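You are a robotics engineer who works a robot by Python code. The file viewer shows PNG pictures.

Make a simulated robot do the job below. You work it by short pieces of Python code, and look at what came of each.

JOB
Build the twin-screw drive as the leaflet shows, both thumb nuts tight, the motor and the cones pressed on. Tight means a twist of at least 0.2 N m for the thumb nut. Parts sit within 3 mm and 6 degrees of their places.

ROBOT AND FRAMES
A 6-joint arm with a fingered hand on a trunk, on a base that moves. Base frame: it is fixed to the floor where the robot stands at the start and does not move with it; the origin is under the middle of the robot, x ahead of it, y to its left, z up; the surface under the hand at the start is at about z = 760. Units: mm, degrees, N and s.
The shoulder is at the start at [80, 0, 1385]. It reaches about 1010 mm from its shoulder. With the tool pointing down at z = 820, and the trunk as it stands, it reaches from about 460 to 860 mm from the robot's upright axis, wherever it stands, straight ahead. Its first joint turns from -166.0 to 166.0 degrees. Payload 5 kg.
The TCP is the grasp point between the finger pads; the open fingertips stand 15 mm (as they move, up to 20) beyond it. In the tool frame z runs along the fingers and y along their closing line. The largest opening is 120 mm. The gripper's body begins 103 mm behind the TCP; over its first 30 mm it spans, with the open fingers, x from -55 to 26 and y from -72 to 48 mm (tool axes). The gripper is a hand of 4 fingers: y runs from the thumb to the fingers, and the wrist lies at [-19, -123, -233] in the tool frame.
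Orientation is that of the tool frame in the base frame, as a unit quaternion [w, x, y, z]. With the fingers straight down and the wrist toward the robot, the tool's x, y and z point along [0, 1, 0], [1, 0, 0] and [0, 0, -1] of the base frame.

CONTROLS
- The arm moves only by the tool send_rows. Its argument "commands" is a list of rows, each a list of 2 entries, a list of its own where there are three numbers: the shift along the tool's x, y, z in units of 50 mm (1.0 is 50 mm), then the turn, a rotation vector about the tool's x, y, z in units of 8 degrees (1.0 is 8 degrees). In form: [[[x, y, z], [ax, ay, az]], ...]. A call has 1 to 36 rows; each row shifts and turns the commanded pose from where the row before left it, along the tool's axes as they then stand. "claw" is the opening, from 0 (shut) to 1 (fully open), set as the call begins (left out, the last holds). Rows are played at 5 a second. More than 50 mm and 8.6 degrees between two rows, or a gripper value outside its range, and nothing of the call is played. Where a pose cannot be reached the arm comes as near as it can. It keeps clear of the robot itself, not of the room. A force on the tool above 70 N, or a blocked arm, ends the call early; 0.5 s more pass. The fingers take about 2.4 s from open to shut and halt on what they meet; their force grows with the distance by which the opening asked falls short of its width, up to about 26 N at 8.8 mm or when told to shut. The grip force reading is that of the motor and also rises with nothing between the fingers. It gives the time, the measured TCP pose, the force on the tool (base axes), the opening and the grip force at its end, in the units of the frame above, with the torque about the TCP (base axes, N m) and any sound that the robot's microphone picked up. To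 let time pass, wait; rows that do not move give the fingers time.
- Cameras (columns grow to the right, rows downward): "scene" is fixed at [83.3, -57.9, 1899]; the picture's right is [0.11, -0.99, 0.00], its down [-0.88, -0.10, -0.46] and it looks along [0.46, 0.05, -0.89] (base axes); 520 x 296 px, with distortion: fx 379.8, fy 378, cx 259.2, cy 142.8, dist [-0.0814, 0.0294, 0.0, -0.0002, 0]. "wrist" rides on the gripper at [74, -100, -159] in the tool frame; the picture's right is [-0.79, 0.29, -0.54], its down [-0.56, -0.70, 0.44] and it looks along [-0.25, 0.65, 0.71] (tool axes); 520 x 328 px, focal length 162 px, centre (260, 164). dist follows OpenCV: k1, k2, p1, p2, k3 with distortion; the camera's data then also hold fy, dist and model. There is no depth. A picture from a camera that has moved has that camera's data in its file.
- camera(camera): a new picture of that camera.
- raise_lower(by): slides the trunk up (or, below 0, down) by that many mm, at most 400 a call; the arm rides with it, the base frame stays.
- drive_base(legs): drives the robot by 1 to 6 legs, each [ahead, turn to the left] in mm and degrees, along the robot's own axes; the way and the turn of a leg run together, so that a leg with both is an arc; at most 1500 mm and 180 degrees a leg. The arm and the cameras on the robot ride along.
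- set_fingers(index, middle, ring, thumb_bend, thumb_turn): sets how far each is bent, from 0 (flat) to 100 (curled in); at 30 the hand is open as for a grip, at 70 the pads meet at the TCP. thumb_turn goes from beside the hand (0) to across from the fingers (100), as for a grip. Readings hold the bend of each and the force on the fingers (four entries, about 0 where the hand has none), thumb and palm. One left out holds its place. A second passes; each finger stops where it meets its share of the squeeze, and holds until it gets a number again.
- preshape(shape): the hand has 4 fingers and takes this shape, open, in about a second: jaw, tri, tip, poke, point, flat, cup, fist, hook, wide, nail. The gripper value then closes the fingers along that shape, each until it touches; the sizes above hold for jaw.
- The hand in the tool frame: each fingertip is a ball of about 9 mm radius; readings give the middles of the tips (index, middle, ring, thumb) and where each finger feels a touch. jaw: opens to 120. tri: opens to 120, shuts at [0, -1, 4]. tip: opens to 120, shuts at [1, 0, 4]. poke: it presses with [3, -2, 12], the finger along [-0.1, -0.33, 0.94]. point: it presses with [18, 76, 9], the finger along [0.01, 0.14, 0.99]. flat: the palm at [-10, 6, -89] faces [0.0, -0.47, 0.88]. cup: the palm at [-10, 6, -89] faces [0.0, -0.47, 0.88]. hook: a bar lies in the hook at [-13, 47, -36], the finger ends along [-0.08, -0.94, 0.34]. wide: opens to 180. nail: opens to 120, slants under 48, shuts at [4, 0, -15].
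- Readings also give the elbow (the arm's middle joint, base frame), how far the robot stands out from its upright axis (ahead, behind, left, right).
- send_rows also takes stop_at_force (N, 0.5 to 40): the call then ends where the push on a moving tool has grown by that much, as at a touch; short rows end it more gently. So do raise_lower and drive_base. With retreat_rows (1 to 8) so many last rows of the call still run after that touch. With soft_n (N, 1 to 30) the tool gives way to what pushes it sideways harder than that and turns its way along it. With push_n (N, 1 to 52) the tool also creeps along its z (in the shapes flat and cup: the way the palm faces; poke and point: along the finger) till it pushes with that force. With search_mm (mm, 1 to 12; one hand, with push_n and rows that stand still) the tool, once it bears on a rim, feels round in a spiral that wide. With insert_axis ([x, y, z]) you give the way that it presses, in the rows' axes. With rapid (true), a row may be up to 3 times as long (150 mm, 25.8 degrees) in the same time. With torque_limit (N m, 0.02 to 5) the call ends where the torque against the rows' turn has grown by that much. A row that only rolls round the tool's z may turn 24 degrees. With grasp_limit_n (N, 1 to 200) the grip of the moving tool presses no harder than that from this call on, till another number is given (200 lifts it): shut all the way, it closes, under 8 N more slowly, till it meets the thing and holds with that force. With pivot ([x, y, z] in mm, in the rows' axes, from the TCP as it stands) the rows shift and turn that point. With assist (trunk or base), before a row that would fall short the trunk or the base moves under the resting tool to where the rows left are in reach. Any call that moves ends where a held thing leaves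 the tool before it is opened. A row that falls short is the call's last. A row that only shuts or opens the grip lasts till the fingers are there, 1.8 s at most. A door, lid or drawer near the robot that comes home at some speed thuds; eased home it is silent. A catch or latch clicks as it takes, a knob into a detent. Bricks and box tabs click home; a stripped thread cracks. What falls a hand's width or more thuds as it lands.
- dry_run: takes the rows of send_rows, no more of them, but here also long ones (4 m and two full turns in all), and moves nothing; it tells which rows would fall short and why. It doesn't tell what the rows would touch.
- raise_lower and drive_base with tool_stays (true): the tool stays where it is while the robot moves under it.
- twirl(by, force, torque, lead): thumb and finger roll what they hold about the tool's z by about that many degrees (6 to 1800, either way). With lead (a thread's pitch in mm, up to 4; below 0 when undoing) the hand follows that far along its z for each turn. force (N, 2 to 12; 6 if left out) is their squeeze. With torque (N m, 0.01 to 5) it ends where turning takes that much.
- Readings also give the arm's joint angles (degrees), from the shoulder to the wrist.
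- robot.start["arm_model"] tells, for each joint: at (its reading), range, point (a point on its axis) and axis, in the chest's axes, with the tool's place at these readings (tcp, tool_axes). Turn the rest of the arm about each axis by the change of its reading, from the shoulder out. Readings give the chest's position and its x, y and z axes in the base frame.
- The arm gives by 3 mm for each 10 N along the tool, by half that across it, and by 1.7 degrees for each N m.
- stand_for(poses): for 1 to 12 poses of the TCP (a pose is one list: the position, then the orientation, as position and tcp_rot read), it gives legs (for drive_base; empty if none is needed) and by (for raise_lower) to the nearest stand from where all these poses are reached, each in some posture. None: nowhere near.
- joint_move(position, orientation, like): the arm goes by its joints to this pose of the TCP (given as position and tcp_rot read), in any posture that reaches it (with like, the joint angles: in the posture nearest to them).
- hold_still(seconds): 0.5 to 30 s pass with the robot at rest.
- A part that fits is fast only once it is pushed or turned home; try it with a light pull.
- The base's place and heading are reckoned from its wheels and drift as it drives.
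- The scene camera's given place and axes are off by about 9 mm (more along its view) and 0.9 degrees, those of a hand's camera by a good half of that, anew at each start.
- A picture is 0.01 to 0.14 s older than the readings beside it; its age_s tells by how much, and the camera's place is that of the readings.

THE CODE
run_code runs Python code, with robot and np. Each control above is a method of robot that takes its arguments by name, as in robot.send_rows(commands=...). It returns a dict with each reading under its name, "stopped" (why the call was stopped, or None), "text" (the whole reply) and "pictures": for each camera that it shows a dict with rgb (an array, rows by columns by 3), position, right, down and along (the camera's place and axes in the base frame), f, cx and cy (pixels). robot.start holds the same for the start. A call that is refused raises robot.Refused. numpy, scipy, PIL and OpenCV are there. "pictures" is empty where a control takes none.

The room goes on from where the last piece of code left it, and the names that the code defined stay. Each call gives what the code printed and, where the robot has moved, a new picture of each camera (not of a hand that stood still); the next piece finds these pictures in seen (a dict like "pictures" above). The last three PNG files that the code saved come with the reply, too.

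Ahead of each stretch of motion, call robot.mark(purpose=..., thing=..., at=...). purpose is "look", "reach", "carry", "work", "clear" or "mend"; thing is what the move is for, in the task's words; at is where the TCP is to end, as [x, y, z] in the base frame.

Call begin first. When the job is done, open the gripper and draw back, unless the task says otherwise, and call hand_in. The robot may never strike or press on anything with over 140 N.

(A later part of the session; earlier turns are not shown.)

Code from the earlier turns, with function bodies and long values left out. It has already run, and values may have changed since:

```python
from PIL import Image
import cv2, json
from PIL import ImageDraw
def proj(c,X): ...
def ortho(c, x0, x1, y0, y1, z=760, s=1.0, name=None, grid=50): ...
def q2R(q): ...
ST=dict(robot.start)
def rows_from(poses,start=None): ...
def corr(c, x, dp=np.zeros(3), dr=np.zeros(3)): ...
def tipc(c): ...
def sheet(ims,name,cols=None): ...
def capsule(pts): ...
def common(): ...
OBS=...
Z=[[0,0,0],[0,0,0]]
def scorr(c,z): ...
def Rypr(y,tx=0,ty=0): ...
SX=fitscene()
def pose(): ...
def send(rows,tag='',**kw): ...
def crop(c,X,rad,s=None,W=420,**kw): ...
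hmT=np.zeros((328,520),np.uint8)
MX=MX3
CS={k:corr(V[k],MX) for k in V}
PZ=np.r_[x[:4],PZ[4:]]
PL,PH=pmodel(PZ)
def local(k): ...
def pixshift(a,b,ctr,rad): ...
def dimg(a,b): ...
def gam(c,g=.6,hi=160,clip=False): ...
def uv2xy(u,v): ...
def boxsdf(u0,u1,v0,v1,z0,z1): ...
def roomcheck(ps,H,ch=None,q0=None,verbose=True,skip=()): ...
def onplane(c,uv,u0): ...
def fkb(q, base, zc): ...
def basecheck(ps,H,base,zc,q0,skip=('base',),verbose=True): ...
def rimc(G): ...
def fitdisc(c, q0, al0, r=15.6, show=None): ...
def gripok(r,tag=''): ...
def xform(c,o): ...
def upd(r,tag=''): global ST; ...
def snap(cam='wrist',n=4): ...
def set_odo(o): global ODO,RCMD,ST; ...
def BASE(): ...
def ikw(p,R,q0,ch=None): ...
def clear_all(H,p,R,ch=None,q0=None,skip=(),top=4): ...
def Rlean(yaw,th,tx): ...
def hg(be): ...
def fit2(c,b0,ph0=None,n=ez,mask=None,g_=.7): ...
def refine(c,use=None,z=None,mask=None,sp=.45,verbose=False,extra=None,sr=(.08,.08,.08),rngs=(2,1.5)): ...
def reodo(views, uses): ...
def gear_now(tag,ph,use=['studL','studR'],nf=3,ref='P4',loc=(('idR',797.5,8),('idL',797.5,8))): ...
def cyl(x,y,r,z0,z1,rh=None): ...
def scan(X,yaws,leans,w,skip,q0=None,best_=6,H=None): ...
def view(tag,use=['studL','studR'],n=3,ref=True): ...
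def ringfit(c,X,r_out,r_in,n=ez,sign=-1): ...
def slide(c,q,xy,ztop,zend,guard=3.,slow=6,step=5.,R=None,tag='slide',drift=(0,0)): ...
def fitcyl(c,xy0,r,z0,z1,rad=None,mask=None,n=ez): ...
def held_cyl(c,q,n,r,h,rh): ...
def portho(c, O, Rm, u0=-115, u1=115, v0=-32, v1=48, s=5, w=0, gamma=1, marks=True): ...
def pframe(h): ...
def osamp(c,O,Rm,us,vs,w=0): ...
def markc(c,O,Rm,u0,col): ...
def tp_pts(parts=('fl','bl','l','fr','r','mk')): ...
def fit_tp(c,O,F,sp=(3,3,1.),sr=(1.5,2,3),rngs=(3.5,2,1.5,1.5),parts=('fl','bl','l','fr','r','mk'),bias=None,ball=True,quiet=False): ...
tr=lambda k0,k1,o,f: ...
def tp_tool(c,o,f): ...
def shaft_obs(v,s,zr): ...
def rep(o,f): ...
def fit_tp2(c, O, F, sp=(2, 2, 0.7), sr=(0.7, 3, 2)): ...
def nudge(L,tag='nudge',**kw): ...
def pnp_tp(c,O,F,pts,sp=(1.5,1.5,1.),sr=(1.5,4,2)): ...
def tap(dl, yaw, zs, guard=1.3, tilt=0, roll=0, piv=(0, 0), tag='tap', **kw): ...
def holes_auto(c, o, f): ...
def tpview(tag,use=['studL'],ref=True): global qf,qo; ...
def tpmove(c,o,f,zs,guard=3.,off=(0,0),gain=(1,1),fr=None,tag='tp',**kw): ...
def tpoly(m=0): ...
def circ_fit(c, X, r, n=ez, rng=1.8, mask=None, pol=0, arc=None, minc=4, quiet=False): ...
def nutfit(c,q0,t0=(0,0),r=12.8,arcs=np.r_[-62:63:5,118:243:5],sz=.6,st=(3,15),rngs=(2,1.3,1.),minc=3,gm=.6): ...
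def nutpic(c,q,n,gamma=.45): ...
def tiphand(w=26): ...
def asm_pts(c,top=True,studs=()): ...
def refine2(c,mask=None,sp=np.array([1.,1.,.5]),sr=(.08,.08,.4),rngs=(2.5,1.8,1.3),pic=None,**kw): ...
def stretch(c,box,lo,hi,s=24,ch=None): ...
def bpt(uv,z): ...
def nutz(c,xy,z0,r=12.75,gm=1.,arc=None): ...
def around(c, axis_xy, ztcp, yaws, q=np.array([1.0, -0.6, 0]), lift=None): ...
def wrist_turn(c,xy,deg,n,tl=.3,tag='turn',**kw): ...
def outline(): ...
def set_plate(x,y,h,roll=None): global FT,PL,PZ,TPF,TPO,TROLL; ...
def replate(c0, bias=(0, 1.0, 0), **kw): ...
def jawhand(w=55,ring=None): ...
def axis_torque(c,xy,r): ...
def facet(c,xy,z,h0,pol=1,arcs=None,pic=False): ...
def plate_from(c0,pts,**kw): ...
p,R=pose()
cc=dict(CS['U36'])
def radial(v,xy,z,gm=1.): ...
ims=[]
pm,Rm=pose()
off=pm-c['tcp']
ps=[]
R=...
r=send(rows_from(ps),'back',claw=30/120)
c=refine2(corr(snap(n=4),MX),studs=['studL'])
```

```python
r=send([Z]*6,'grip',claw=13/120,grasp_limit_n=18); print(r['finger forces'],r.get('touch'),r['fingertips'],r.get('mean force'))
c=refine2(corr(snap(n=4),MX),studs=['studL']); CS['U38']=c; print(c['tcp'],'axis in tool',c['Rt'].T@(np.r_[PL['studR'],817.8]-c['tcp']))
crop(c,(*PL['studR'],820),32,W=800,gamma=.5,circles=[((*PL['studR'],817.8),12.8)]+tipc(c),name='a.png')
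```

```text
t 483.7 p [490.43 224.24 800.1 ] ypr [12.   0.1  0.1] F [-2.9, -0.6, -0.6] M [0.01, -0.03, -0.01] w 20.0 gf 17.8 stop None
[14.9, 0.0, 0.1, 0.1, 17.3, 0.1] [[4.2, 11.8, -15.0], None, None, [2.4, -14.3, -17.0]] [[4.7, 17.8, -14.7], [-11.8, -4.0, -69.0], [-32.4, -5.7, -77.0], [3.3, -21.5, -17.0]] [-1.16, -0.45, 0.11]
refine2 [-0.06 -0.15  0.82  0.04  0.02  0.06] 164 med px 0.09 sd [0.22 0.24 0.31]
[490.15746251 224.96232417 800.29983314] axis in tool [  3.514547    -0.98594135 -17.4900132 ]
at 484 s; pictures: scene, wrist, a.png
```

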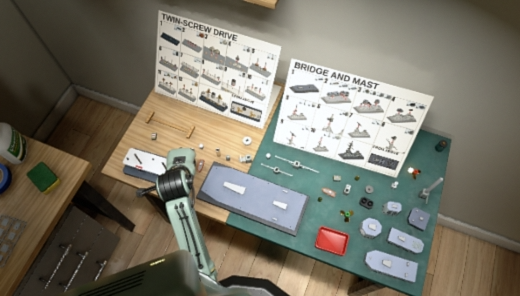

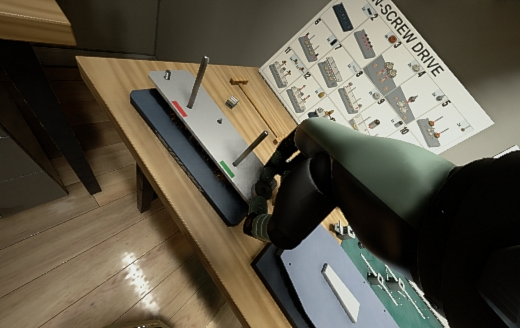

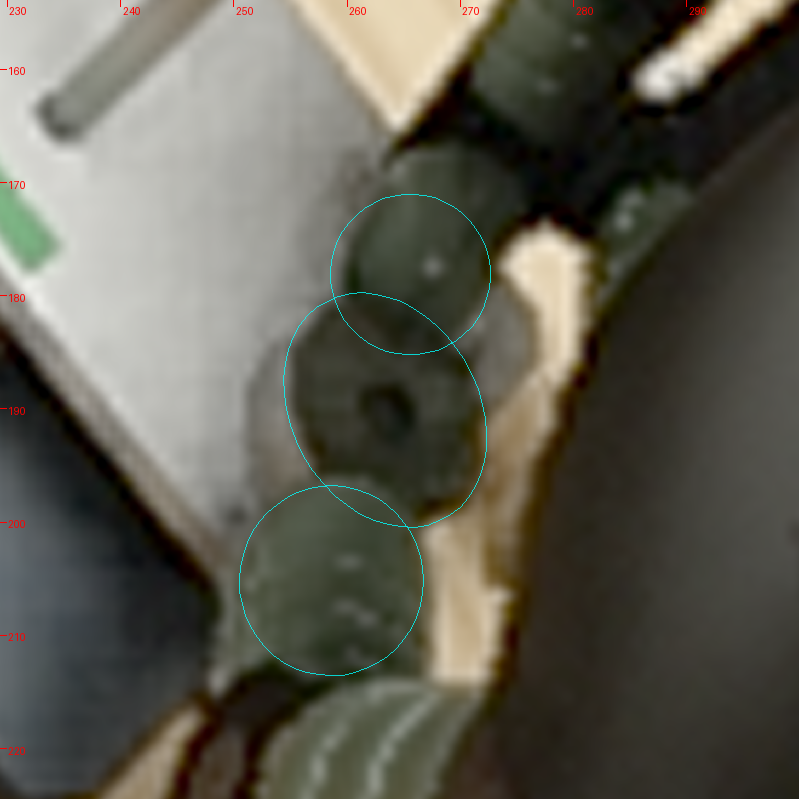

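```python
r=wrist_turn(c,PL['studR'],18,6,tl=.26); print(r['fingertips'])
c=refine2(corr(snap(n=4),MX),studs=['studL']); CS['U39']=c; print(c['tcp'],'axis in tool',c['Rt'].T@(np.r_[PL['studR'],817.8]-c['tcp']),axis_torque(c,PL['studR'],r))
print([facet(v,PL['studR'],817.8,PZ[2],arcs=[(10,55),(185,40)]) for v in (CS['U38'],c)])
sheet([stretch(v,(245,170,282,207),0,90,15) for v in (CS['U38'],c)],'a.png')
```

```text
t 485.4 p [489.82 225.13 799.9 ] ypr [-5.7 -0.5 -0.1] F [-4.1, -0.5, -0.1] M [0.03, -0.06, 0.11] w 18.9 gf 17.9 stop None
[15.4, 0.0, 0.0, 0.1, 19.0, 0.0] [[4.1, 11.1, -14.7], None, None, [1.7, -14.5, -17.2]]
[[5.6, 17.1, -14.7], [-11.1, -2.9, -69.1], [-33.2, -5.6, -77.3], [0.0, -20.2, -17.2]]
refine2 [-0.55  0.14  0.25  0.01  0.03 -0.11] 165 med px 0.08 sd [0.19 0.17 0.28]
[489.3390156  225.1713708  800.76849346] axis in tool [  2.87639914  -1.0691251  -17.03679169] 0.0973639490173024
[(25.2, 0.14, 72, 0.28), (25.4, 0.18, 74, 0.34)]
at 485 s; pictures: scene, wrist, a.png
```

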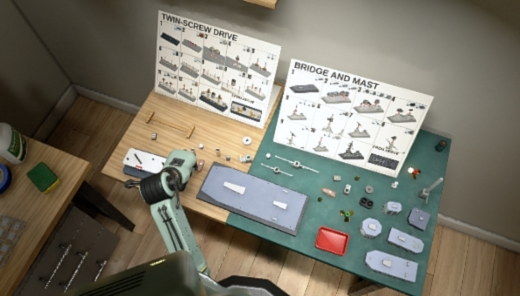

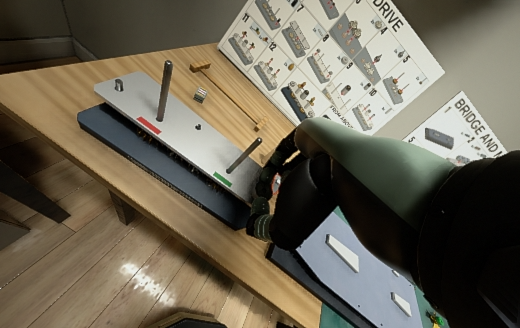

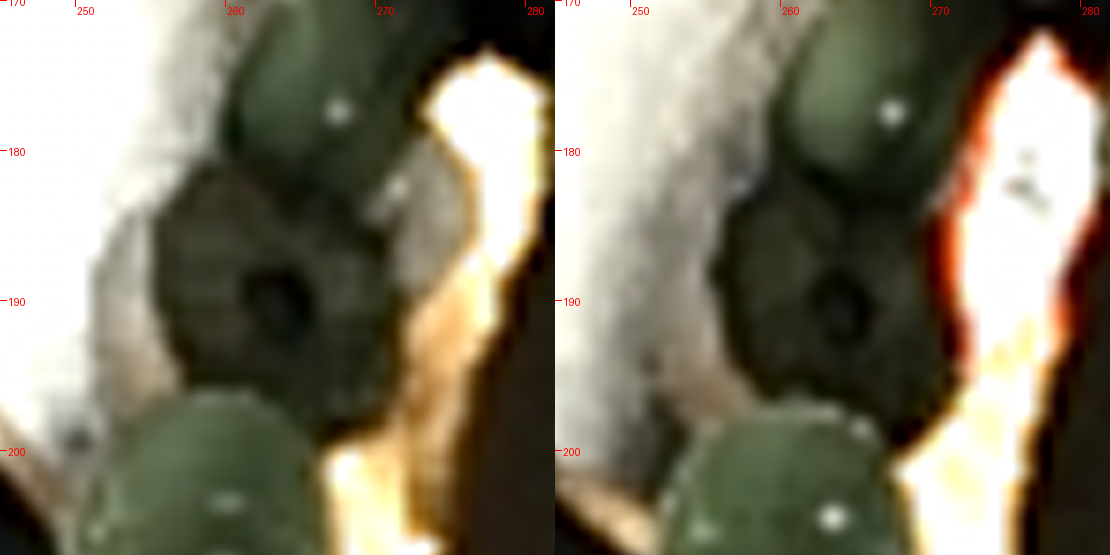

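```python
def steps(c,xy,n,deg=6,goal=.25,fmax=7.5):
    out=[]; pm0,Rm0=pose(); a=np.r_[xy,0]-c['tcp']*[1,1,0]; a_t=Rm0.T@a
    for i in range(n):
        rows=[[[0,0,0],[0,0,deg/16]]]*2
        r=send(rows,'step',pivot=[float(v) for v in a_t],torque_limit=.3)
        F=np.array(r['ft_force']); R=q2R(r['tcp_rot']); aa=R@a_t/1000; tq=r['moment'][2]-(aa[0]*F[1]-aa[1]*F[0]); Ft=R.T@F
        print('   tq %.2f'%tq,'F tool',Ft.round(1),r['finger forces'][0],r['finger forces'][4],r['fingertips'][0],r['fingertips'][3],r.get('touch') and (r['touch'][0],r['touch'][3]))
        if tq>=goal or abs(Ft[0])>fmax or min(r['finger forces'][0],r['finger forces'][4])<6 or r['stopped']: break
    return r
r=steps(c,PL['studR'],4)
c=refine2(corr(snap(n=4),MX),studs=['studL']); CS['U40']=c; print(c['tcp'],'axis in tool',c['Rt'].T@(np.r_[PL['studR'],817.8]-c['tcp']))
print([facet(v,PL['studR'],817.8,PZ[2],arcs=[(10,55),(185,40)]) for v in (c,)])
sheet([stretch(v,(245,170,282,207),0,90,15) for v in (CS['U39'],c)],'a.png')
```

```text
t 486.2 p [489.42 225.43 800.  ] ypr [-11.5  -0.2   0. ] F [-2.1, -1.2, 0.4] M [0.06, -0.03, 0.19] w 19.0 gf 17.3 stop None
   tq 0.18 F tool [-1.6 -1.8 -0.4] 16.9 18.9 [5.6, 17.1, -14.7] [1.2, -21.0, -16.8] ([4.2, 11.2, -14.6], [1.9, -14.4, -16.5])
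t 486.8 p [488.82 225.12 800.4 ] ypr [-17.3   0.2   0.1] F [-3.8, -0.7, -0.2] M [0.0, -0.07, 0.22] w 19.0 gf 17.3 stop None
   tq 0.21 F tool [-1.8 -3.4  0.2] 18.2 21.6 [5.6, 17.1, -14.7] [0.0, -21.1, -16.9] ([2.8, 11.6, -14.7], [1.9, -14.0, -16.6])
t 487.6 p [488.6  226.71 800.1 ] ypr [-23.5  -0.1  -0.2] F [-0.2, 3.8, 0.4] M [-0.09, -0.01, 0.08] w 18.2 gf 17.6 stop None
   tq 0.08 F tool [ 3.4 -1.7 -0.4] 14.8 15.0 [5.6, 17.1, -14.7] [4.6, -19.7, -17.1] ([3.4, 10.8, -15.0], [4.0, -12.9, -17.3])
t 488.3 p [490.38 227.84 800.8 ] ypr [-29.4  -0.4  -0.1] F [2.5, 5.4, 0.3] M [-0.09, 0.02, 0.2] w 18.2 gf 15.4 stop None
   tq 0.21 F tool [ 5.9 -0.5 -0.3] 16.9 15.4 [3.9, 16.8, -15.2] [4.9, -20.9, -17.0] ([1.9, 11.4, -14.8], [3.0, -13.2, -17.2])
refine2 [-0.34 -0.28  0.79  0.04  0.03  0.67] 161 med px 0.11 sd [0.16 0.12 0.26]
[489.72870907 227.68520153 801.2014263 ] axis in tool [ -0.1992623   -1.2041726  -16.60645753]
[(26.2, 0.18, 75, 0.21)]
at 488 s; pictures: scene, wrist, a.png
```

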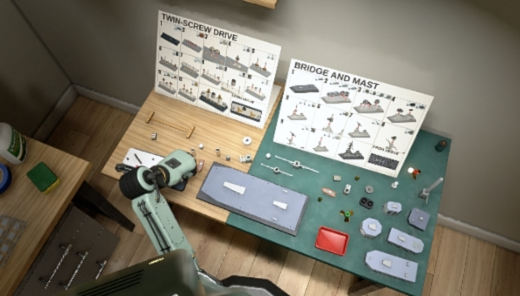

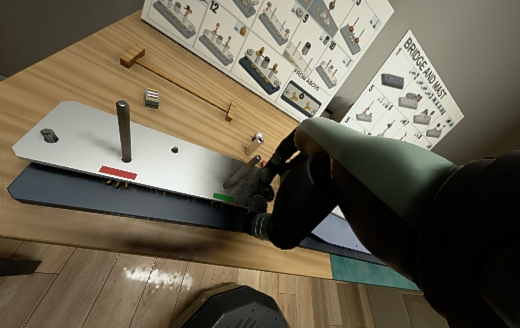

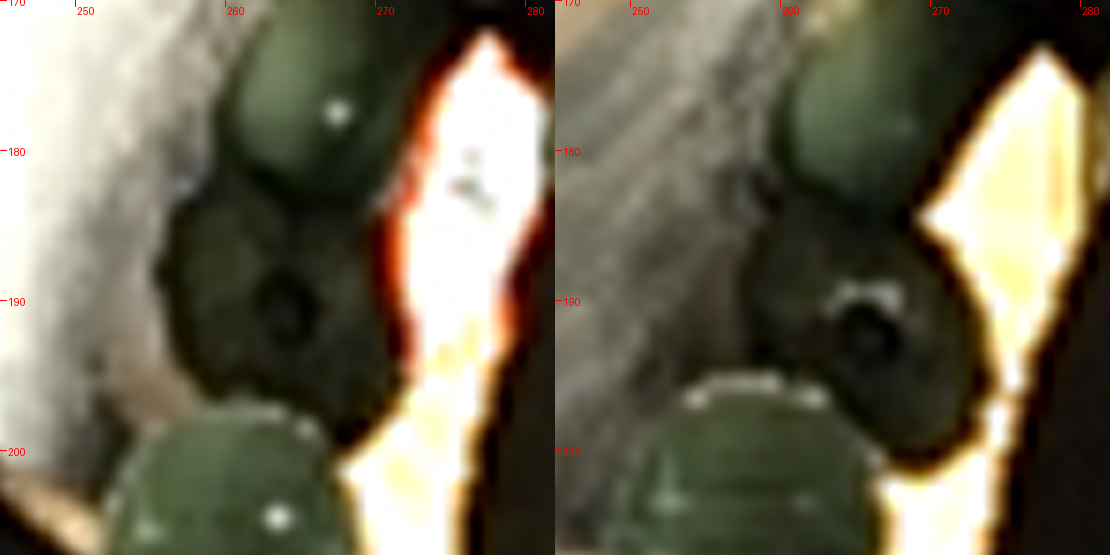

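```python
def regrip(c,xy,yaws,ztcp,q=(3.4,-1.1,0),claw=29,off=None):
    pm,Rm=pose(); off=np.zeros(3) if off is None else off; ps=[(pm,Rm)]*1
    for y in yaws:
        R=Rypr(y); ps.append((np.r_[xy,ztcp]-R@np.array(q)+off,R))
    r=send(rows_from(ps),'back',claw=claw/120); print(r['finger forces'],r.get('touch')); return r
c0=corr(CS['U40'],MX); replate(c0,bias=(0,0,0),studs=['studL'])
# the command is about 3 mm off the loaded hand along the force
F=np.array(ST['ft_force']); ST['position']=(np.array(ST['position'])-F*[.5,.5,0]).tolist()
r=regrip(c,PL['studR'],[-29,-22,-14,-6,1,4],800.4)
c=refine2(corr(snap(n=4),MX),studs=['studL']); CS['U41']=c; a_=c['Rt'].T@(np.r_[PL['studR'],817.8]-c['tcp']); print(c['tcp'],'axis in tool',a_,facet(c,PL['studR'],817.8,PZ[2],arcs=[(10,55),(185,50)]),ST['fingertips'])
crop(c,(*PL['studR'],820),32,W=700,gamma=.5,circles=[((*PL['studR'],817.8),12.8)]+tipc(c),name='a.png')
```

```text
refine2 [-0.31 -0.31  0.79  0.05  0.03  0.69] 163 med px 0.11 sd [0.16 0.12 0.26]
plate [507.2  318.61  78.46]
t 491.8 p [489.31 225.72 799.5 ] ypr [ 3.9  0.1 -0.2] F [0.6, -0.9, 1.3] M [-0.01, -0.05, -0.03] w 29.0 gf 0.0 stop None
[0.0, 0.0, 0.0, 0.0, 0.1, 0.0] None
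refine2 [ 0.15  0.13  0.64  0.04  0.01 -0.67] 170 med px 0.1 sd [0.21 0.21 0.3 ]
[489.41796935 225.74051392 800.15894061] axis in tool [  2.71820146  -0.47808687 -17.6477266 ] (18.0, 0.13, 78, 0.21) [[4.3, 23.7, -14.7], [-10.6, -2.8, -55.6], [-33.4, -7.7, -64.6], [3.0, -24.3, -16.7]]
at 492 s; pictures: scene, wrist, a.png
```

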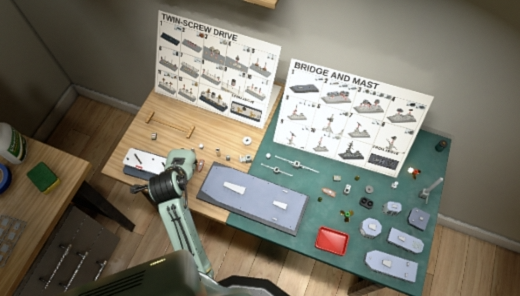

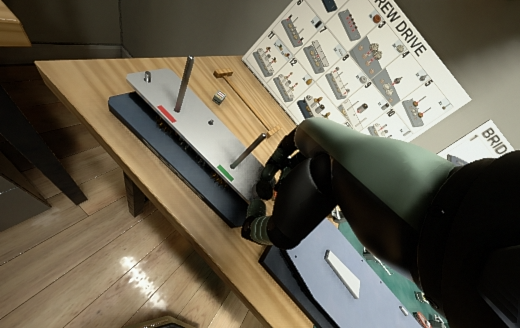

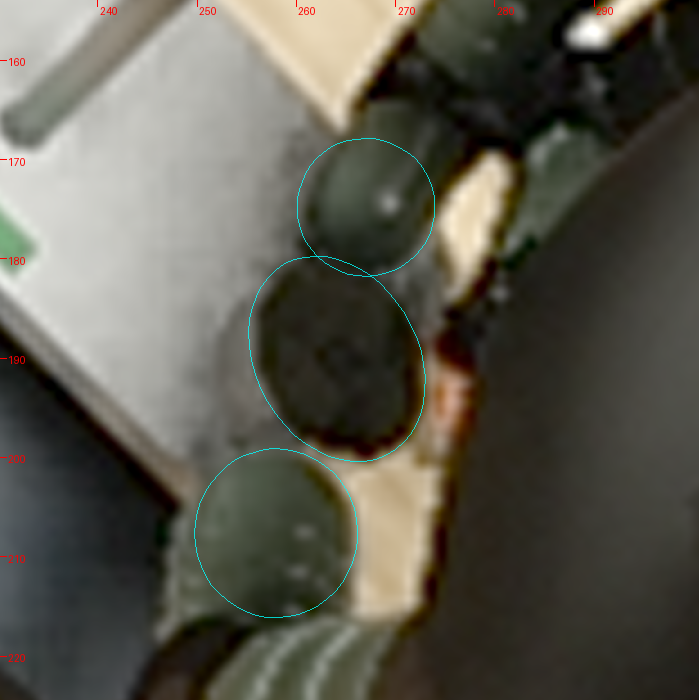

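```python
replate(corr(CS['U41'],MX),bias=(0,0,0),studs=['studL']); c=refine2(corr(CS['U41'],MX),studs=['studL'])
p,R=pose(); a_=c['Rt'].T@(np.r_[PL['studR'],817.8]-c['tcp']); print(a_)
r=send(rows_from([(p+R@[a_[0]-3.7,a_[1]+1.2,0]*[1,1,0]+[0,0,.5],R)])+[Z]*6,'grip',claw=12/120,grasp_limit_n=22); print(r['finger forces'],r.get('touch'),r['fingertips'],r.get('mean force'))
c=refine2(corr(snap(n=4),MX),studs=['studL']); CS['U42']=c; print(c['tcp'],'axis in tool',c['Rt'].T@(np.r_[PL['studR'],817.8]-c['tcp']),facet(c,PL['studR'],817.8,PZ[2],arcs=[(10,55),(185,40)]))
if np.hypot(*r['mean force'][:2])<4 and min(r['finger forces'][0],r['finger forces'][4])>14:
    r=steps(c,PL['studR'],6,deg=5,goal=.255,fmax=5.5)
    c=refine2(corr(snap(n=4),MX),studs=['studL']); CS['U43']=c; print(c['tcp'],'axis in tool',c['Rt'].T@(np.r_[PL['studR'],817.8]-c['tcp']),facet(c,PL['studR'],817.8,PZ[2],arcs=[(10,55),(185,40)]))
sheet([stretch(v,(245,170,282,207),0,90,15) for v in (CS['U42'],c)],'a.png')
```

```text
refine2 [ 0.12  0.17  0.64  0.03  0.02 -0.69] 170 med px 0.1 sd [0.21 0.21 0.3 ]
plate [505.95 318.65  79.16]
refine2 [-0.    0.    0.64  0.03  0.02 -0.  ] 170 med px 0.1 sd [0.21 0.21 0.3 ]
[  2.67305182  -0.45421361 -17.64953196]
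t 493.7 p [489.72 224.93 799.2 ] ypr [ 3.8  0.2 -0.2] F [-2.9, -0.9, -0.3] M [0.04, -0.1, -0.06] w 19.9 gf 22.4 stop None
[16.7, 0.0, 0.0, 0.0, 19.4, 0.0] [[5.5, 11.9, -15.9], None, None, [3.1, -13.4, -17.3]] [[4.3, 18.0, -15.7], [-10.9, -3.8, -67.8], [-32.9, -7.5, -75.3], [3.0, -20.9, -17.3]] [-1.68, -0.25, 0.61]
refine2 [-0.4  -0.41  0.76  0.04  0.03 -0.07] 167 med px 0.13 sd [0.21 0.21 0.3 ]
[489.75113782 224.30077211 799.57076721] axis in tool [  4.02221453  -0.87700863 -18.23779626] (26.8, 0.06, 72, 0.23)
t 494.4 p [489.32 225.22 799.4 ] ypr [-0.8 -0.1 -0.1] F [-4.5, -0.4, -1.0] M [-0.02, -0.08, 0.04] w 19.3 gf 22.1 stop None
   tq 0.02 F tool [-0.5 -4.5  1. ] 16.2 19.8 [4.3, 18.0, -15.7] [2.0, -20.0, -17.7] ([4.9, 12.2, -16.5], [1.8, -13.6, -16.9])
t 495.2 p [488.23 224.41 799.  ] ypr [-5.8 -0.  -0.2] F [-2.7, 1.2, 0.0] M [-0.01, -0.05, 0.08] w 19.9 gf 21.8 stop None
   tq 0.07 F tool [ 0.9 -2.8 -0. ] 16.5 19.5 [4.3, 18.0, -15.7] [1.0, -19.9, -16.6] ([4.7, 12.1, -16.0], [2.0, -13.2, -16.9])
t 495.9 p [487.93 224.71 799.2 ] ypr [-10.6  -0.1   0.1] F [-1.2, -0.1, 0.4] M [0.03, -0.06, 0.16] w 19.8 gf 21.9 stop None
   tq 0.16 F tool [-0.3 -1.2 -0.4] 17.7 18.4 [4.3, 18.0, -15.7] [0.1, -20.5, -17.1] ([4.3, 12.1, -15.6], [1.3, -13.1, -17.4])
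t 496.7 p [487.74 224.1  799.4 ] ypr [-15.6   0.1   0.1] F [-1.6, -0.4, -0.1] M [0.0, 0.01, 0.19] w 19.7 gf 21.7 stop None
   tq 0.18 F tool [-0.8 -1.4  0.1] 18.7 19.8 [3.9, 17.0, -15.3] [1.6, -20.1, -17.0] ([2.7, 12.1, -16.3], [1.7, -13.8, -17.3])
t 497.3 p [488.01 225.81 800.2 ] ypr [-20.4   0.1   0.2] F [-1.4, 0.4, -0.4] M [-0.03, -0.05, 0.24] w 19.7 gf 22.3 stop None
   tq 0.23 F tool [-0.1 -1.5  0.4] 20.1 21.1 [3.9, 17.0, -15.3] [0.6, -19.3, -17.4] ([2.9, 12.5, -15.8], [2.5, -13.9, -16.4])
t 498.0 p [487.81 225.8  800.1 ] ypr [-25.3  -0.2   0. ] F [0.5, -1.1, 1.0] M [0.03, -0.01, 0.21] w 19.6 gf 22.1 stop None
   tq 0.21 F tool [-0.8  0.9 -1. ] 21.1 21.2 [3.9, 17.0, -15.3] [0.6, -19.3, -17.4] ([3.4, 12.4, -15.9], [2.4, -14.1, -17.0])
refine2 [-0.41 -0.77  0.44  0.03  0.05  0.42] 166 med px 0.13 sd [0.16 0.13 0.27]
[488.10957276 224.92839274 799.99874856] axis in tool [  3.34413898  -0.88024357 -17.79114446] (11.4, 0.1, 72, 0.14)
at 498 s; pictures: scene, wrist, a.png
```

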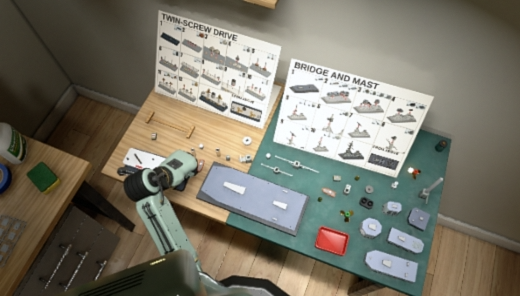

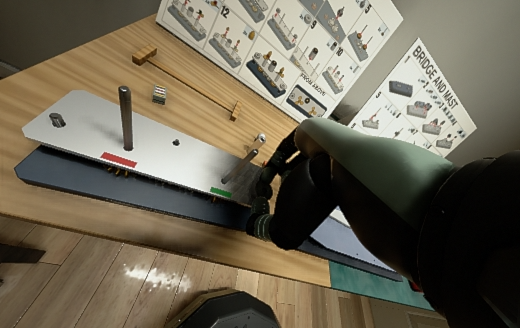

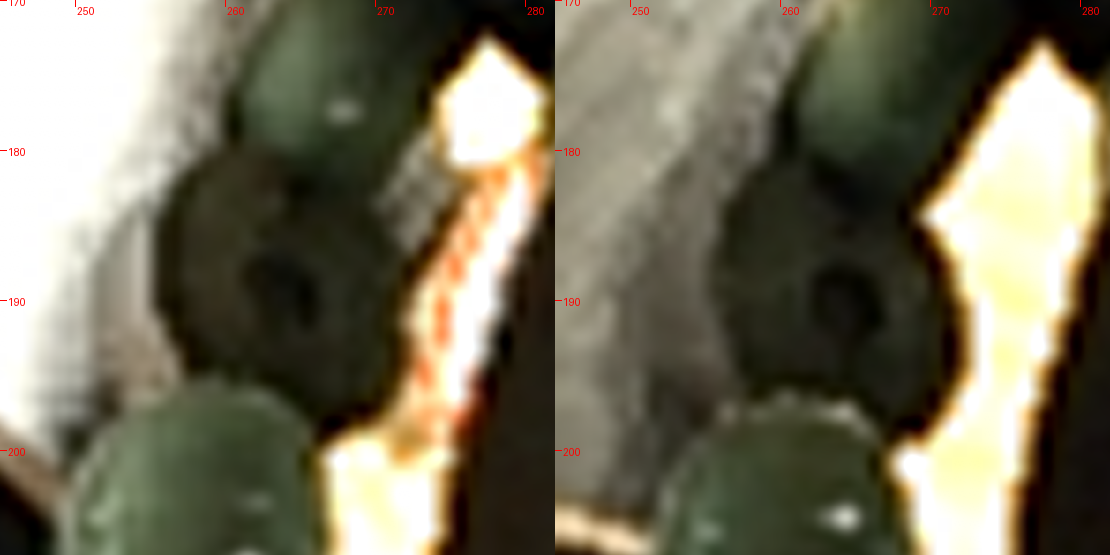

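```python
r=steps(c,PL['studR'],3,deg=4.5,goal=.27,fmax=5.5); print(r['joint angles'])
c=refine2(corr(snap(n=4),MX),studs=['studL']); CS['U44']=c; print(c['tcp'],'axis in tool',c['Rt'].T@(np.r_[PL['studR'],817.8]-c['tcp']),facet(c,PL['studR'],817.8,PZ[2],arcs=[(10,55),(185,40)]))
```

```text
t 498.7 p [487.83 224.4  801.  ] ypr [-30.    0.    0.2] F [-2.5, -1.5, -0.2] M [0.01, -0.03, 0.24] w 19.6 gf 22.3 stop None
   tq 0.23 F tool [-2.5 -1.4  0.2] 20.5 22.4 [3.6, 17.8, -16.2] [1.0, -19.9, -17.4] ([4.1, 12.8, -15.6], [2.8, -13.6, -17.7])
t 499.3 p [486.26 222.58 800.3 ] ypr [-34.4  -0.3  -0. ] F [-4.6, -6.1, 0.7] M [0.1, -0.06, 0.16] w 19.7 gf 22.3 stop None
   tq 0.15 F tool [-7.6 -0.3 -0.7] 15.9 19.3 [4.1, 17.3, -16.0] [1.7, -20.9, -16.9] ([5.5, 11.7, -15.3], [5.1, -13.9, -17.2])
[-7.8, 4.6, 0.0, 113.1, -36.3, -102.2, 59.8]
refine2 [-0.43 -1.08  0.3  -0.02  0.03  0.77] 152 med px 0.12 sd [0.16 0.13 0.26]
[486.05827693 222.14560042 799.80309838] axis in tool [  6.55794155  -1.18736942 -17.99953662] (1.2, 0.02, 76, 0.17)
at 499 s; pictures: scene, wrist
```

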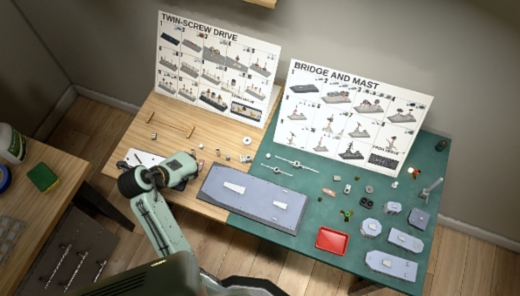

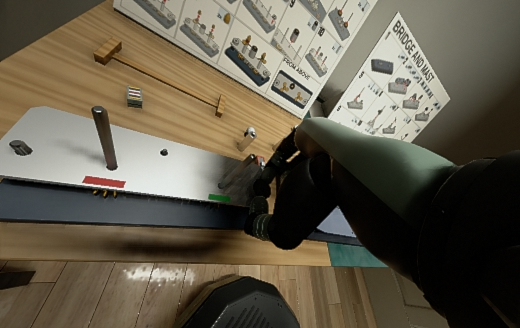

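```python
F=np.array(ST['ft_force']); ST['position']=(np.array(ST['position'])-F*[.45,.45,0]).tolist()
r=regrip(c,PL['studR'],[-34,-27,-19,-11,-3,5,12,15],800.4,q=(3.7,-1.1,0),off=np.array([0,.3,0]))
c=refine2(corr(snap(n=6),MX),studs=['studL']); CS['U45']=c; a_=c['Rt'].T@(np.r_[PL['studR'],817.8]-c['tcp']); print(c['tcp'],'axis in tool',a_,facet(c,PL['studR'],817.8,PZ[2],arcs=[(10,55),(185,50)]),facet(c,PL['studR'],817.8,PZ[2],arcs=[(10,75),(185,65)]),ST['fingertips'])
crop(c,(*PL['studR'],820),24,W=600,gamma=.5,name='a.png')
```

```text
t 503.5 p [490.23 224.74 801.1 ] ypr [14.9  0.1  0.1] F [-0.5, -0.6, -0.4] M [0.01, 0.02, -0.02] w 29.3 gf 0.0 stop None
[0.1, 0.0, 0.0, 0.0, 0.0, 0.0] None
refine2 [-0.47 -0.61  0.04 -0.01  0.02 -0.26] 157 med px 0.09 sd [0.22 0.26 0.32]
[490.50351637 224.40726238 800.42990758] axis in tool [  4.26863466  -0.85767709 -17.36031595] (17.7, 0.1, 79, 0.11) (16.5, 0.07, 99, 0.16) [[4.5, 24.8, -15.0], [-11.0, -5.1, -55.7], [-32.9, -8.7, -66.3], [2.6, -24.4, -16.6]]
at 503 s; pictures: scene, wrist, a.png
```

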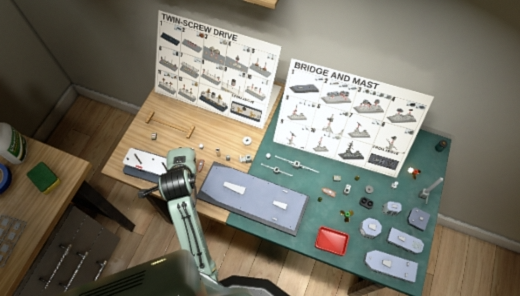

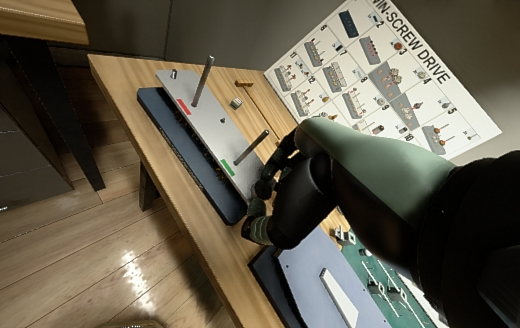

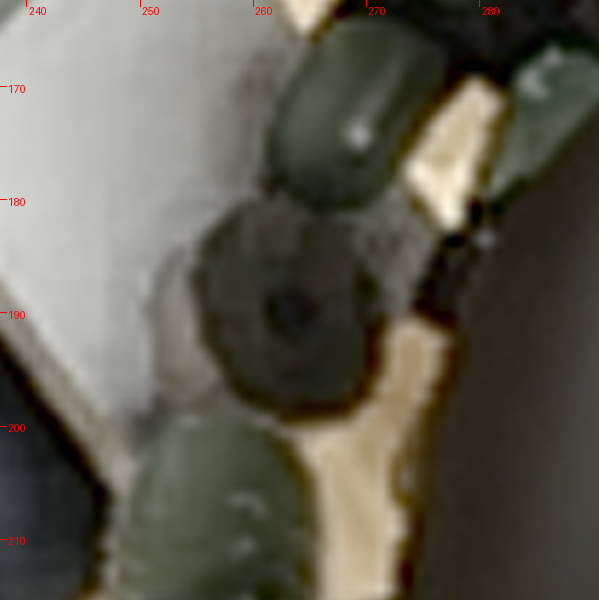

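```python
pm,Rm=pose(); off=pm-c['tcp']
ps=[(np.r_[PL['studR'],800.5]-Rypr(y)@np.array([3.8,-1.1,0])+off,Rypr(y)) for y in (21,27)]
r=send(rows_from(ps),'to facet')
r=send([Z]*6,'grip',claw=11/120,grasp_limit_n=25); print(r['finger forces'],r.get('touch'),r['fingertips'],r.get('mean force'))
c=refine2(corr(snap(n=4),MX),studs=['studL']); CS['U46']=c; print(c['tcp'],'axis in tool',c['Rt'].T@(np.r_[PL['studR'],817.8]-c['tcp']))
if np.hypot(*r['mean force'][:2])<4.5 and min(r['finger forces'][0],r['finger forces'][4])>14:
    r=steps(c,PL['studR'],7,deg=5,goal=.27,fmax=5.5)
    c=refine2(corr(snap(n=4),MX),studs=['studL']); CS['U47']=c; print(c['tcp'],'axis in tool',c['Rt'].T@(np.r_[PL['studR'],817.8]-c['tcp']),facet(c,PL['studR'],817.8,PZ[2],arcs=[(10,55),(185,40)]))
sheet([stretch(v,(245,170,282,207),0,90,15) for v in (CS['U46'],c)],'a.png')
```

```text
t 504.2 p [489.72 225.53 800.3 ] ypr [27.2  0.   0. ] F [0.9, -0.4, -0.1] M [0.01, 0.05, -0.01] w 29.3 gf 0.1 stop None
t 506.2 p [489.52 225.63 800.2 ] ypr [27.  -0.1 -0.1] F [-2.1, -0.2, 0.0] M [-0.01, -0.03, -0.09] w 19.2 gf 24.7 stop None
[21.4, 0.1, 0.0, 0.1, 22.8, 0.0] [[3.6, 12.5, -14.6], None, None, [1.7, -14.4, -17.1]] [[3.9, 19.1, -15.1], [-12.0, -3.3, -69.1], [-32.7, -5.9, -76.9], [2.4, -20.0, -16.6]] [-0.35, 0.22, 0.24]
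refine2 [-0.28  0.02  0.07  0.01  0.02  0.07] 156 med px 0.08 sd [0.25 0.32 0.33]
[490.07552236 225.71026658 800.5466845 ] axis in tool [  2.96631069  -0.09425267 -17.25033264]
t 506.9 p [489.62 225.23 800.1 ] ypr [22.3 -0.1 -0.1] F [-1.8, -0.1, 0.1] M [0.02, 0.0, -0.03] w 19.3 gf 23.9 stop None
   tq -0.03 F tool [ 0.6 -1.7 -0.1] 21.2 22.8 [3.7, 17.2, -15.8] [2.4, -20.0, -16.6] ([5.0, 12.2, -15.4], [2.2, -14.0, -16.4])
t 507.6 p [490.51 226.04 800.2 ] ypr [17.   0.1  0.1] F [-0.3, 1.0, -0.9] M [-0.04, -0.04, 0.05] w 18.8 gf 23.2 stop None
   tq 0.05 F tool [1.  0.  0.9] 19.8 20.7 [4.7, 17.0, -15.5] [1.4, -20.0, -17.0] ([5.2, 12.6, -15.3], [0.8, -12.6, -17.1])
t 508.3 p [490.41 226.14 800.  ] ypr [12.2 -0.1  0.2] F [-0.1, 0.2, -1.0] M [-0.01, -0.03, 0.09] w 18.2 gf 21.3 stop None
   tq 0.09 F tool [ 0.2 -0.1  1. ] 19.7 20.3 [4.7, 17.0, -15.5] [1.4, -20.0, -17.0] ([5.6, 12.2, -14.7], [1.0, -12.7, -16.5])
t 509.0 p [490.21 226.14 800.2 ] ypr [ 7.5 -0.1  0.2] F [-0.6, -0.9, 0.6] M [0.02, -0.04, 0.13] w 18.3 gf 21.7 stop None
   tq 0.13 F tool [-0.8 -0.7 -0.6] 20.2 21.0 [4.7, 17.0, -15.5] [0.2, -20.0, -17.7] ([4.2, 11.6, -14.7], [0.8, -12.6, -17.2])
t 509.6 p [488.91 225.92 800.4 ] ypr [2.6 0.  0. ] F [-1.0, -1.0, 0.2] M [0.02, -0.04, 0.24] w 18.6 gf 22.1 stop None
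   tq 0.24 F tool [-1.  -1.  -0.2] 22.6 23.0 [4.7, 17.0, -15.5] [0.2, -20.0, -17.7] ([3.8, 12.2, -15.2], [1.8, -13.4, -16.6])
t 510.4 p [488.71 225.72 800.4 ] ypr [-2.3  0.   0.2] F [0.6, -1.0, 0.0] M [0.03, -0.02, 0.33] w 18.6 gf 22.4 stop None
   tq 0.33 F tool [-1.   0.6 -0. ] 23.6 23.9 [4.7, 17.0, -15.5] [1.1, -19.6, -17.5] ([5.1, 11.5, -14.9], [2.8, -14.0, -17.4])
refine2 [-0.58 -0.54 -0.17 -0.01  0.03 -0.17] 168 med px 0.08 sd [0.2  0.19 0.29]
[489.05442996 225.66820984 800.46836012] axis in tool [  2.65523996  -0.45832229 -17.32595889] (8.3, 0.22, 73, 0.24)
at 510 s; pictures: scene, wrist, a.png
```

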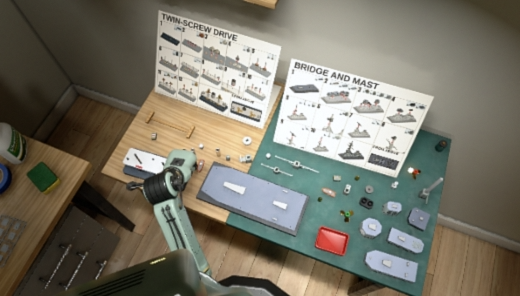

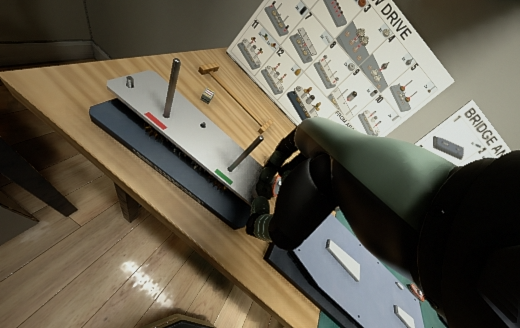

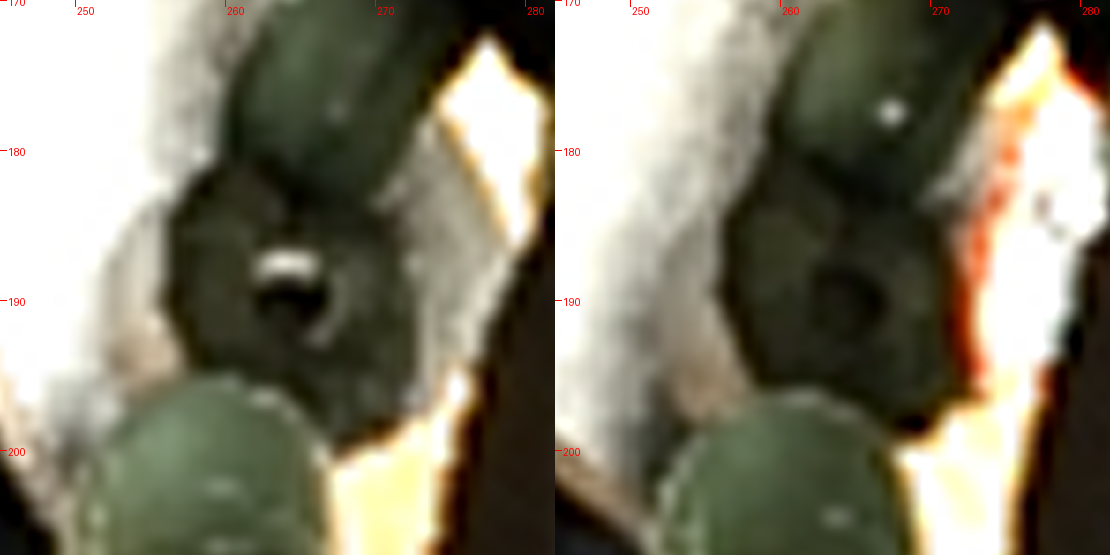

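```python
def nailhand(w=28):
    d=(w-28)/2
    H=capsule([((2.6,-23.7-d,-16.2),9),((2.6,-50-.9*d,-24),11),((3,-57-.5*d,-69),13),((0,-45,-110),20)])
    H+=capsule([((3.9,21.9+d,-15.1),9),((4,38.6+.9*d,-24.5),9.5),((5,53+.5*d,-44),10),((8,40,-83),12)])
    H+=capsule([((-34,4,-50),9.5),((-33,-6,-77),9)])+capsule([((-13,8,-42),9.5),((-11.5,-3,-69),9)])
    return np.array(H+common()+capsule([((14,20,-95),15),((12,-30,-110),17),((10,-60,-140),19)]))
OBS['studR']=(*PL['studR'],13,818)
QN=np.array([3.7,-1.1,0])
for y in list(range(10,66,5))+list(range(100,200,15)):
    R=Rypr(y); p_=np.r_[PL['studL'],800.3]-R@QN
    cl,q,e=clear_all(nailhand(24),p_,R,q0=[0,20,0,90,np.clip((y-30)*.5,-40,40),-85,30-y],skip=('tp','studL','plate','table'),top=2)
    print(y,cl,round(e,1),q.round())
N2=np.array([519.5,-362.9]); print(OBS['nut2'])
for y in (-60,-45,-30,-15,0,15,30):
    R=Rypr(y); p_=np.r_[N2,755]-R@QN
    cl,q,e=clear_all(nailhand(32),p_,R,q0=[-60,20,0,90,0,-85,-30-y],skip=('nut2','table'),top=3)
    print(y,cl,round(e,1),q.round())
```

```text
10 [(-0.6, 'sh1'), (43.1, 'pinions')] 0.0 [-14.  16.   0.  98. -20. -83.  31.]
15 [(2.0, 'sh1'), (44.2, 'pinions')] 0.0 [-12.  15.   0.  99. -16. -81.  25.]
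20 [(4.9, 'sh1'), (45.8, 'pinions')] 0.0 [-11.  15.   0. 100. -13. -80.  20.]
25 [(8.0, 'sh1'), (47.7, 'pinions')] 0.0 [-10.  15.   0. 100.  -9. -79.  14.]
30 [(11.3, 'sh1'), (49.8, 'pinions')] 0.0 [ -9.  15.   0. 100.  -5. -78.   8.]
35 [(14.5, 'sh1'), (52.2, 'pinions')] 0.0 [ -7.  15.   0. 100.  -2. -78.   2.]
40 [(14.1, 'sh1'), (54.8, 'pinions')] 0.0 [ -6.  15.   0.  99.   2. -78.  -4.]
45 [(10.5, 'sh1'), (50.9, 'pinions')] 0.0 [ -5.  16.   0.  99.   6. -78.  -9.]
50 [(6.7, 'sh1'), (46.9, 'pinions')] 0.0 [ -3.  16.   0.  98.  10. -78. -15.]
55 [(2.9, 'sh1'), (43.0, 'pinions')] 0.0 [ -2.  17.   0.  97.  13. -79. -21.]
60 [(-0.8, 'sh1'), (39.3, 'pinions')] 0.0 [ -1.  18.   0.  95.  17. -80. -26.]
65 [(-4.1, 'sh1'), (35.7, 'pinions')] 0.0 [ -0.  19.   0.  94.  20. -81. -32.]
100 [(3.0, 'sh1'), (24.2, 'pinions')] 0.0 [  3.  28.   0.  79.  35. -94. -66.]
115 [(14.6, 'sh1'), (29.6, 'pinions')] 0.0 [  3.  33.   0.  70.  38. -99. -80.]
130 [(24.0, 'sh1'), (39.4, 'pinions')] 0.0 [   2.   39.    0.   60.   37. -104.  -94.]
145 [(26.8, 'sh1'), (51.0, 'pinions')] 0.0 [   1.   45.    0.   50.   35. -108. -108.]
160 [(27.1, 'sh1'), (62.6, 'pinions')] 0.0 [  -1.   51.    0.   37.   30. -110. -124.]
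175 [(25.4, 'sh1'), (68.6, 'box2')] 0.0 [  -3.   60.    0.   18.   23. -107. -140.]
190 [(21.2, 'sh1'), (71.8, 'pinions')] 6.1 [  -6.   63.    0.   12.   16. -107. -154.]
(519.5, -362.9, 13, 773)
-60 [(1.2, 'fun'), (9.5, 'coll'), (13.1, 'ant')] 0.0 [ 70.  15.   0.  91. -13. -72.  21.]
-45 [(-8.8, 'fun'), (18.1, 'ant'), (20.9, 'tower')] 0.0 [ 73.  15.   0.  91.  -1. -70.   2.]
-30 [(-18.8, 'fun'), (11.1, 'ant'), (24.3, 'tower')] 0.0 [ 77.  17.   0.  89.  11. -71. -17.]
-15 [(-20.3, 'fun'), (12.0, 'ant'), (24.9, 'leaf2')] 0.0 [ 80.  19.   0.  85.  21. -74. -35.]
0 [(-18.7, 'fun'), (19.7, 'ant'), (22.3, 'cone2')] 0.0 [ 82.  23.   0.  79.  29. -79. -51.]
15 [(-8.9, 'fun'), (11.5, 'cone2'), (22.7, 'tower')] 0.0 [ 83.  28.   0.  72.  34. -85. -67.]
30 [(0.6, 'cone2'), (1.5, 'fun'), (10.0, 'tower')] 0.0 [ 83.  34.   0.  62.  37. -90. -81.]
at 510 s; pictures: none, as the robot has not moved
```

```python
for y in range(-120,121,10):
    R=Rypr(y); p_=np.r_[N2,755]-R@QN
    cl,q,e=clear_all(nailhand(30),p_,R,q0=[75,20,0,90,np.clip((y+45)*.5,-35,35),-85,-45-y],skip=('nut2','table'),top=3)
    print(y,cl,round(e,1),q.round())
L=[]
for k,v in CS.items():
    if 'dist' in v or 'position' not in v: continue
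    X=np.r_[N2,766]; u=proj(v,X)
    if (u>15).all() and u[0]<505 and u[1]<313 and hmT[int(u[1]),int(u[0])]==0: L.append((round(float(np.linalg.norm(X-v['position']))),k))
L.sort(); print(L[:8])
s=scorr(snap('scene'),SX); CS['S_U47']=s
ims=[ortho(v,400,640,-480,-240,z=770,s=2.3) for v in (s,CS[L[0][1]])]; sheet(ims,'a.png')
sheet([crop(CS[k],(*N2,770),65,W=560,gamma=.7,circles=[((474,-352,785),22),((474,-352,760),22),((505,-289.5,783),11),((555,-324,780),7),((*N2,771.8),13)]) for _,k in L[:4]],'b.png',cols=2)
```

```text
-120 [(-5.5, 'cone2'), (-2.6, 'fun'), (7.3, 'tower')] 0.0 [ 60.  28.   0.  71. -37. -98.  85.]
-110 [(-0.9, 'fun'), (3.2, 'cone2'), (14.3, 'tower')] 0.0 [ 61.  25.   0.  77. -36. -93.  75.]
-100 [(1.2, 'fun'), (10.1, 'coll'), (11.6, 'cone2')] 0.0 [ 62.  22.   0.  81. -34. -88.  65.]
-90 [(2.4, 'fun'), (4.3, 'coll'), (10.1, 'tower')] 0.0 [ 63.  20.   0.  85. -31. -83.  55.]
-80 [(2.0, 'coll'), (2.7, 'fun'), (7.4, 'ant')] 0.0 [ 65.  18.   0.  88. -26. -79.  44.]
-70 [(4.3, 'coll'), (5.5, 'fun'), (8.2, 'ant')] 0.0 [ 67.  16.   0.  90. -20. -75.  33.]
-60 [(1.1, 'fun'), (10.1, 'coll'), (13.4, 'ant')] 0.0 [ 70.  15.   0.  91. -13. -72.  21.]
-50 [(-5.4, 'fun'), (17.8, 'coll'), (19.0, 'tower')] 0.0 [ 72.  15.   0.  92.  -5. -70.   8.]
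-40 [(-12.6, 'fun'), (15.2, 'ant'), (22.2, 'tower')] 0.0 [ 75.  16.   0.  91.   3. -70.  -5.]
-30 [(-18.7, 'fun'), (11.1, 'ant'), (24.3, 'tower')] 0.0 [ 77.  17.   0.  89.  11. -71. -17.]
-20 [(-19.5, 'fun'), (10.7, 'ant'), (25.4, 'leaf2')] 0.0 [ 79.  18.   0.  87.  18. -73. -29.]
-10 [(-19.5, 'fun'), (14.2, 'ant'), (25.6, 'leaf2')] 0.0 [ 81.  21.   0.  84.  24. -76. -41.]
0 [(-18.7, 'fun'), (19.7, 'ant'), (22.3, 'cone2')] 0.0 [ 82.  23.   0.  79.  29. -79. -51.]
10 [(-12.7, 'fun'), (15.2, 'cone2'), (23.8, 'ant')] 0.0 [ 83.  26.   0.  74.  33. -83. -62.]
20 [(-5.3, 'fun'), (7.9, 'cone2'), (18.5, 'tower')] 0.0 [ 83.  30.   0.  69.  35. -87. -71.]
30 [(0.9, 'cone2'), (1.4, 'fun'), (10.4, 'tower')] 0.0 [ 83.  34.   0.  62.  37. -90. -81.]
40 [(-4.4, 'cone2'), (4.7, 'tower'), (7.3, 'fun')] 0.0 [ 83.  38.   0.  55.  37. -94. -91.]
50 [(-5.5, 'cone2'), (4.3, 'tower'), (12.0, 'fun')] 0.0 [  83.   42.    0.   46.   36.  -96. -101.]
60 [(-1.5, 'cone2'), (6.7, 'tower'), (16.1, 'fun')] 0.0 [  82.   48.    0.   36.   34.  -97. -111.]
70 [(4.4, 'cone2'), (13.0, 'tower'), (20.0, 'fun')] 0.0 [  81.   57.    0.   16.   31.  -94. -124.]
80 [(4.2, 'cone2'), (13.9, 'coll'), (17.0, 'ant')] 8.0 [  79.   60.    0.   12.   28.  -94. -132.]
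90 [(6.3, 'cone2'), (8.8, 'coll'), (9.9, 'ant')] 15.0 [  78.   60.    0.   12.   24.  -97. -140.]
100 [(5.9, 'ant'), (6.5, 'cone2'), (7.0, 'coll')] 20.4 [  76.   60.    0.   12.   20.  -99. -148.]
110 [(6.5, 'ant'), (6.6, 'cone2'), (7.7, 'fun')] 24.3 [  75.   61.    0.   12.   15. -101. -155.]
120 [(2.4, 'fun'), (7.6, 'cone2'), (11.3, 'ant')] 26.6 [  73.   61.    0.   12.   11. -102. -163.]
[(235, 'P'), (244, 'X'), (265, 'O'), (315, 'K'), (346, 'H'), (386, 'N'), (550, 'W0'), (683, 'A')]
at 510 s; pictures: a.png, b.png
```

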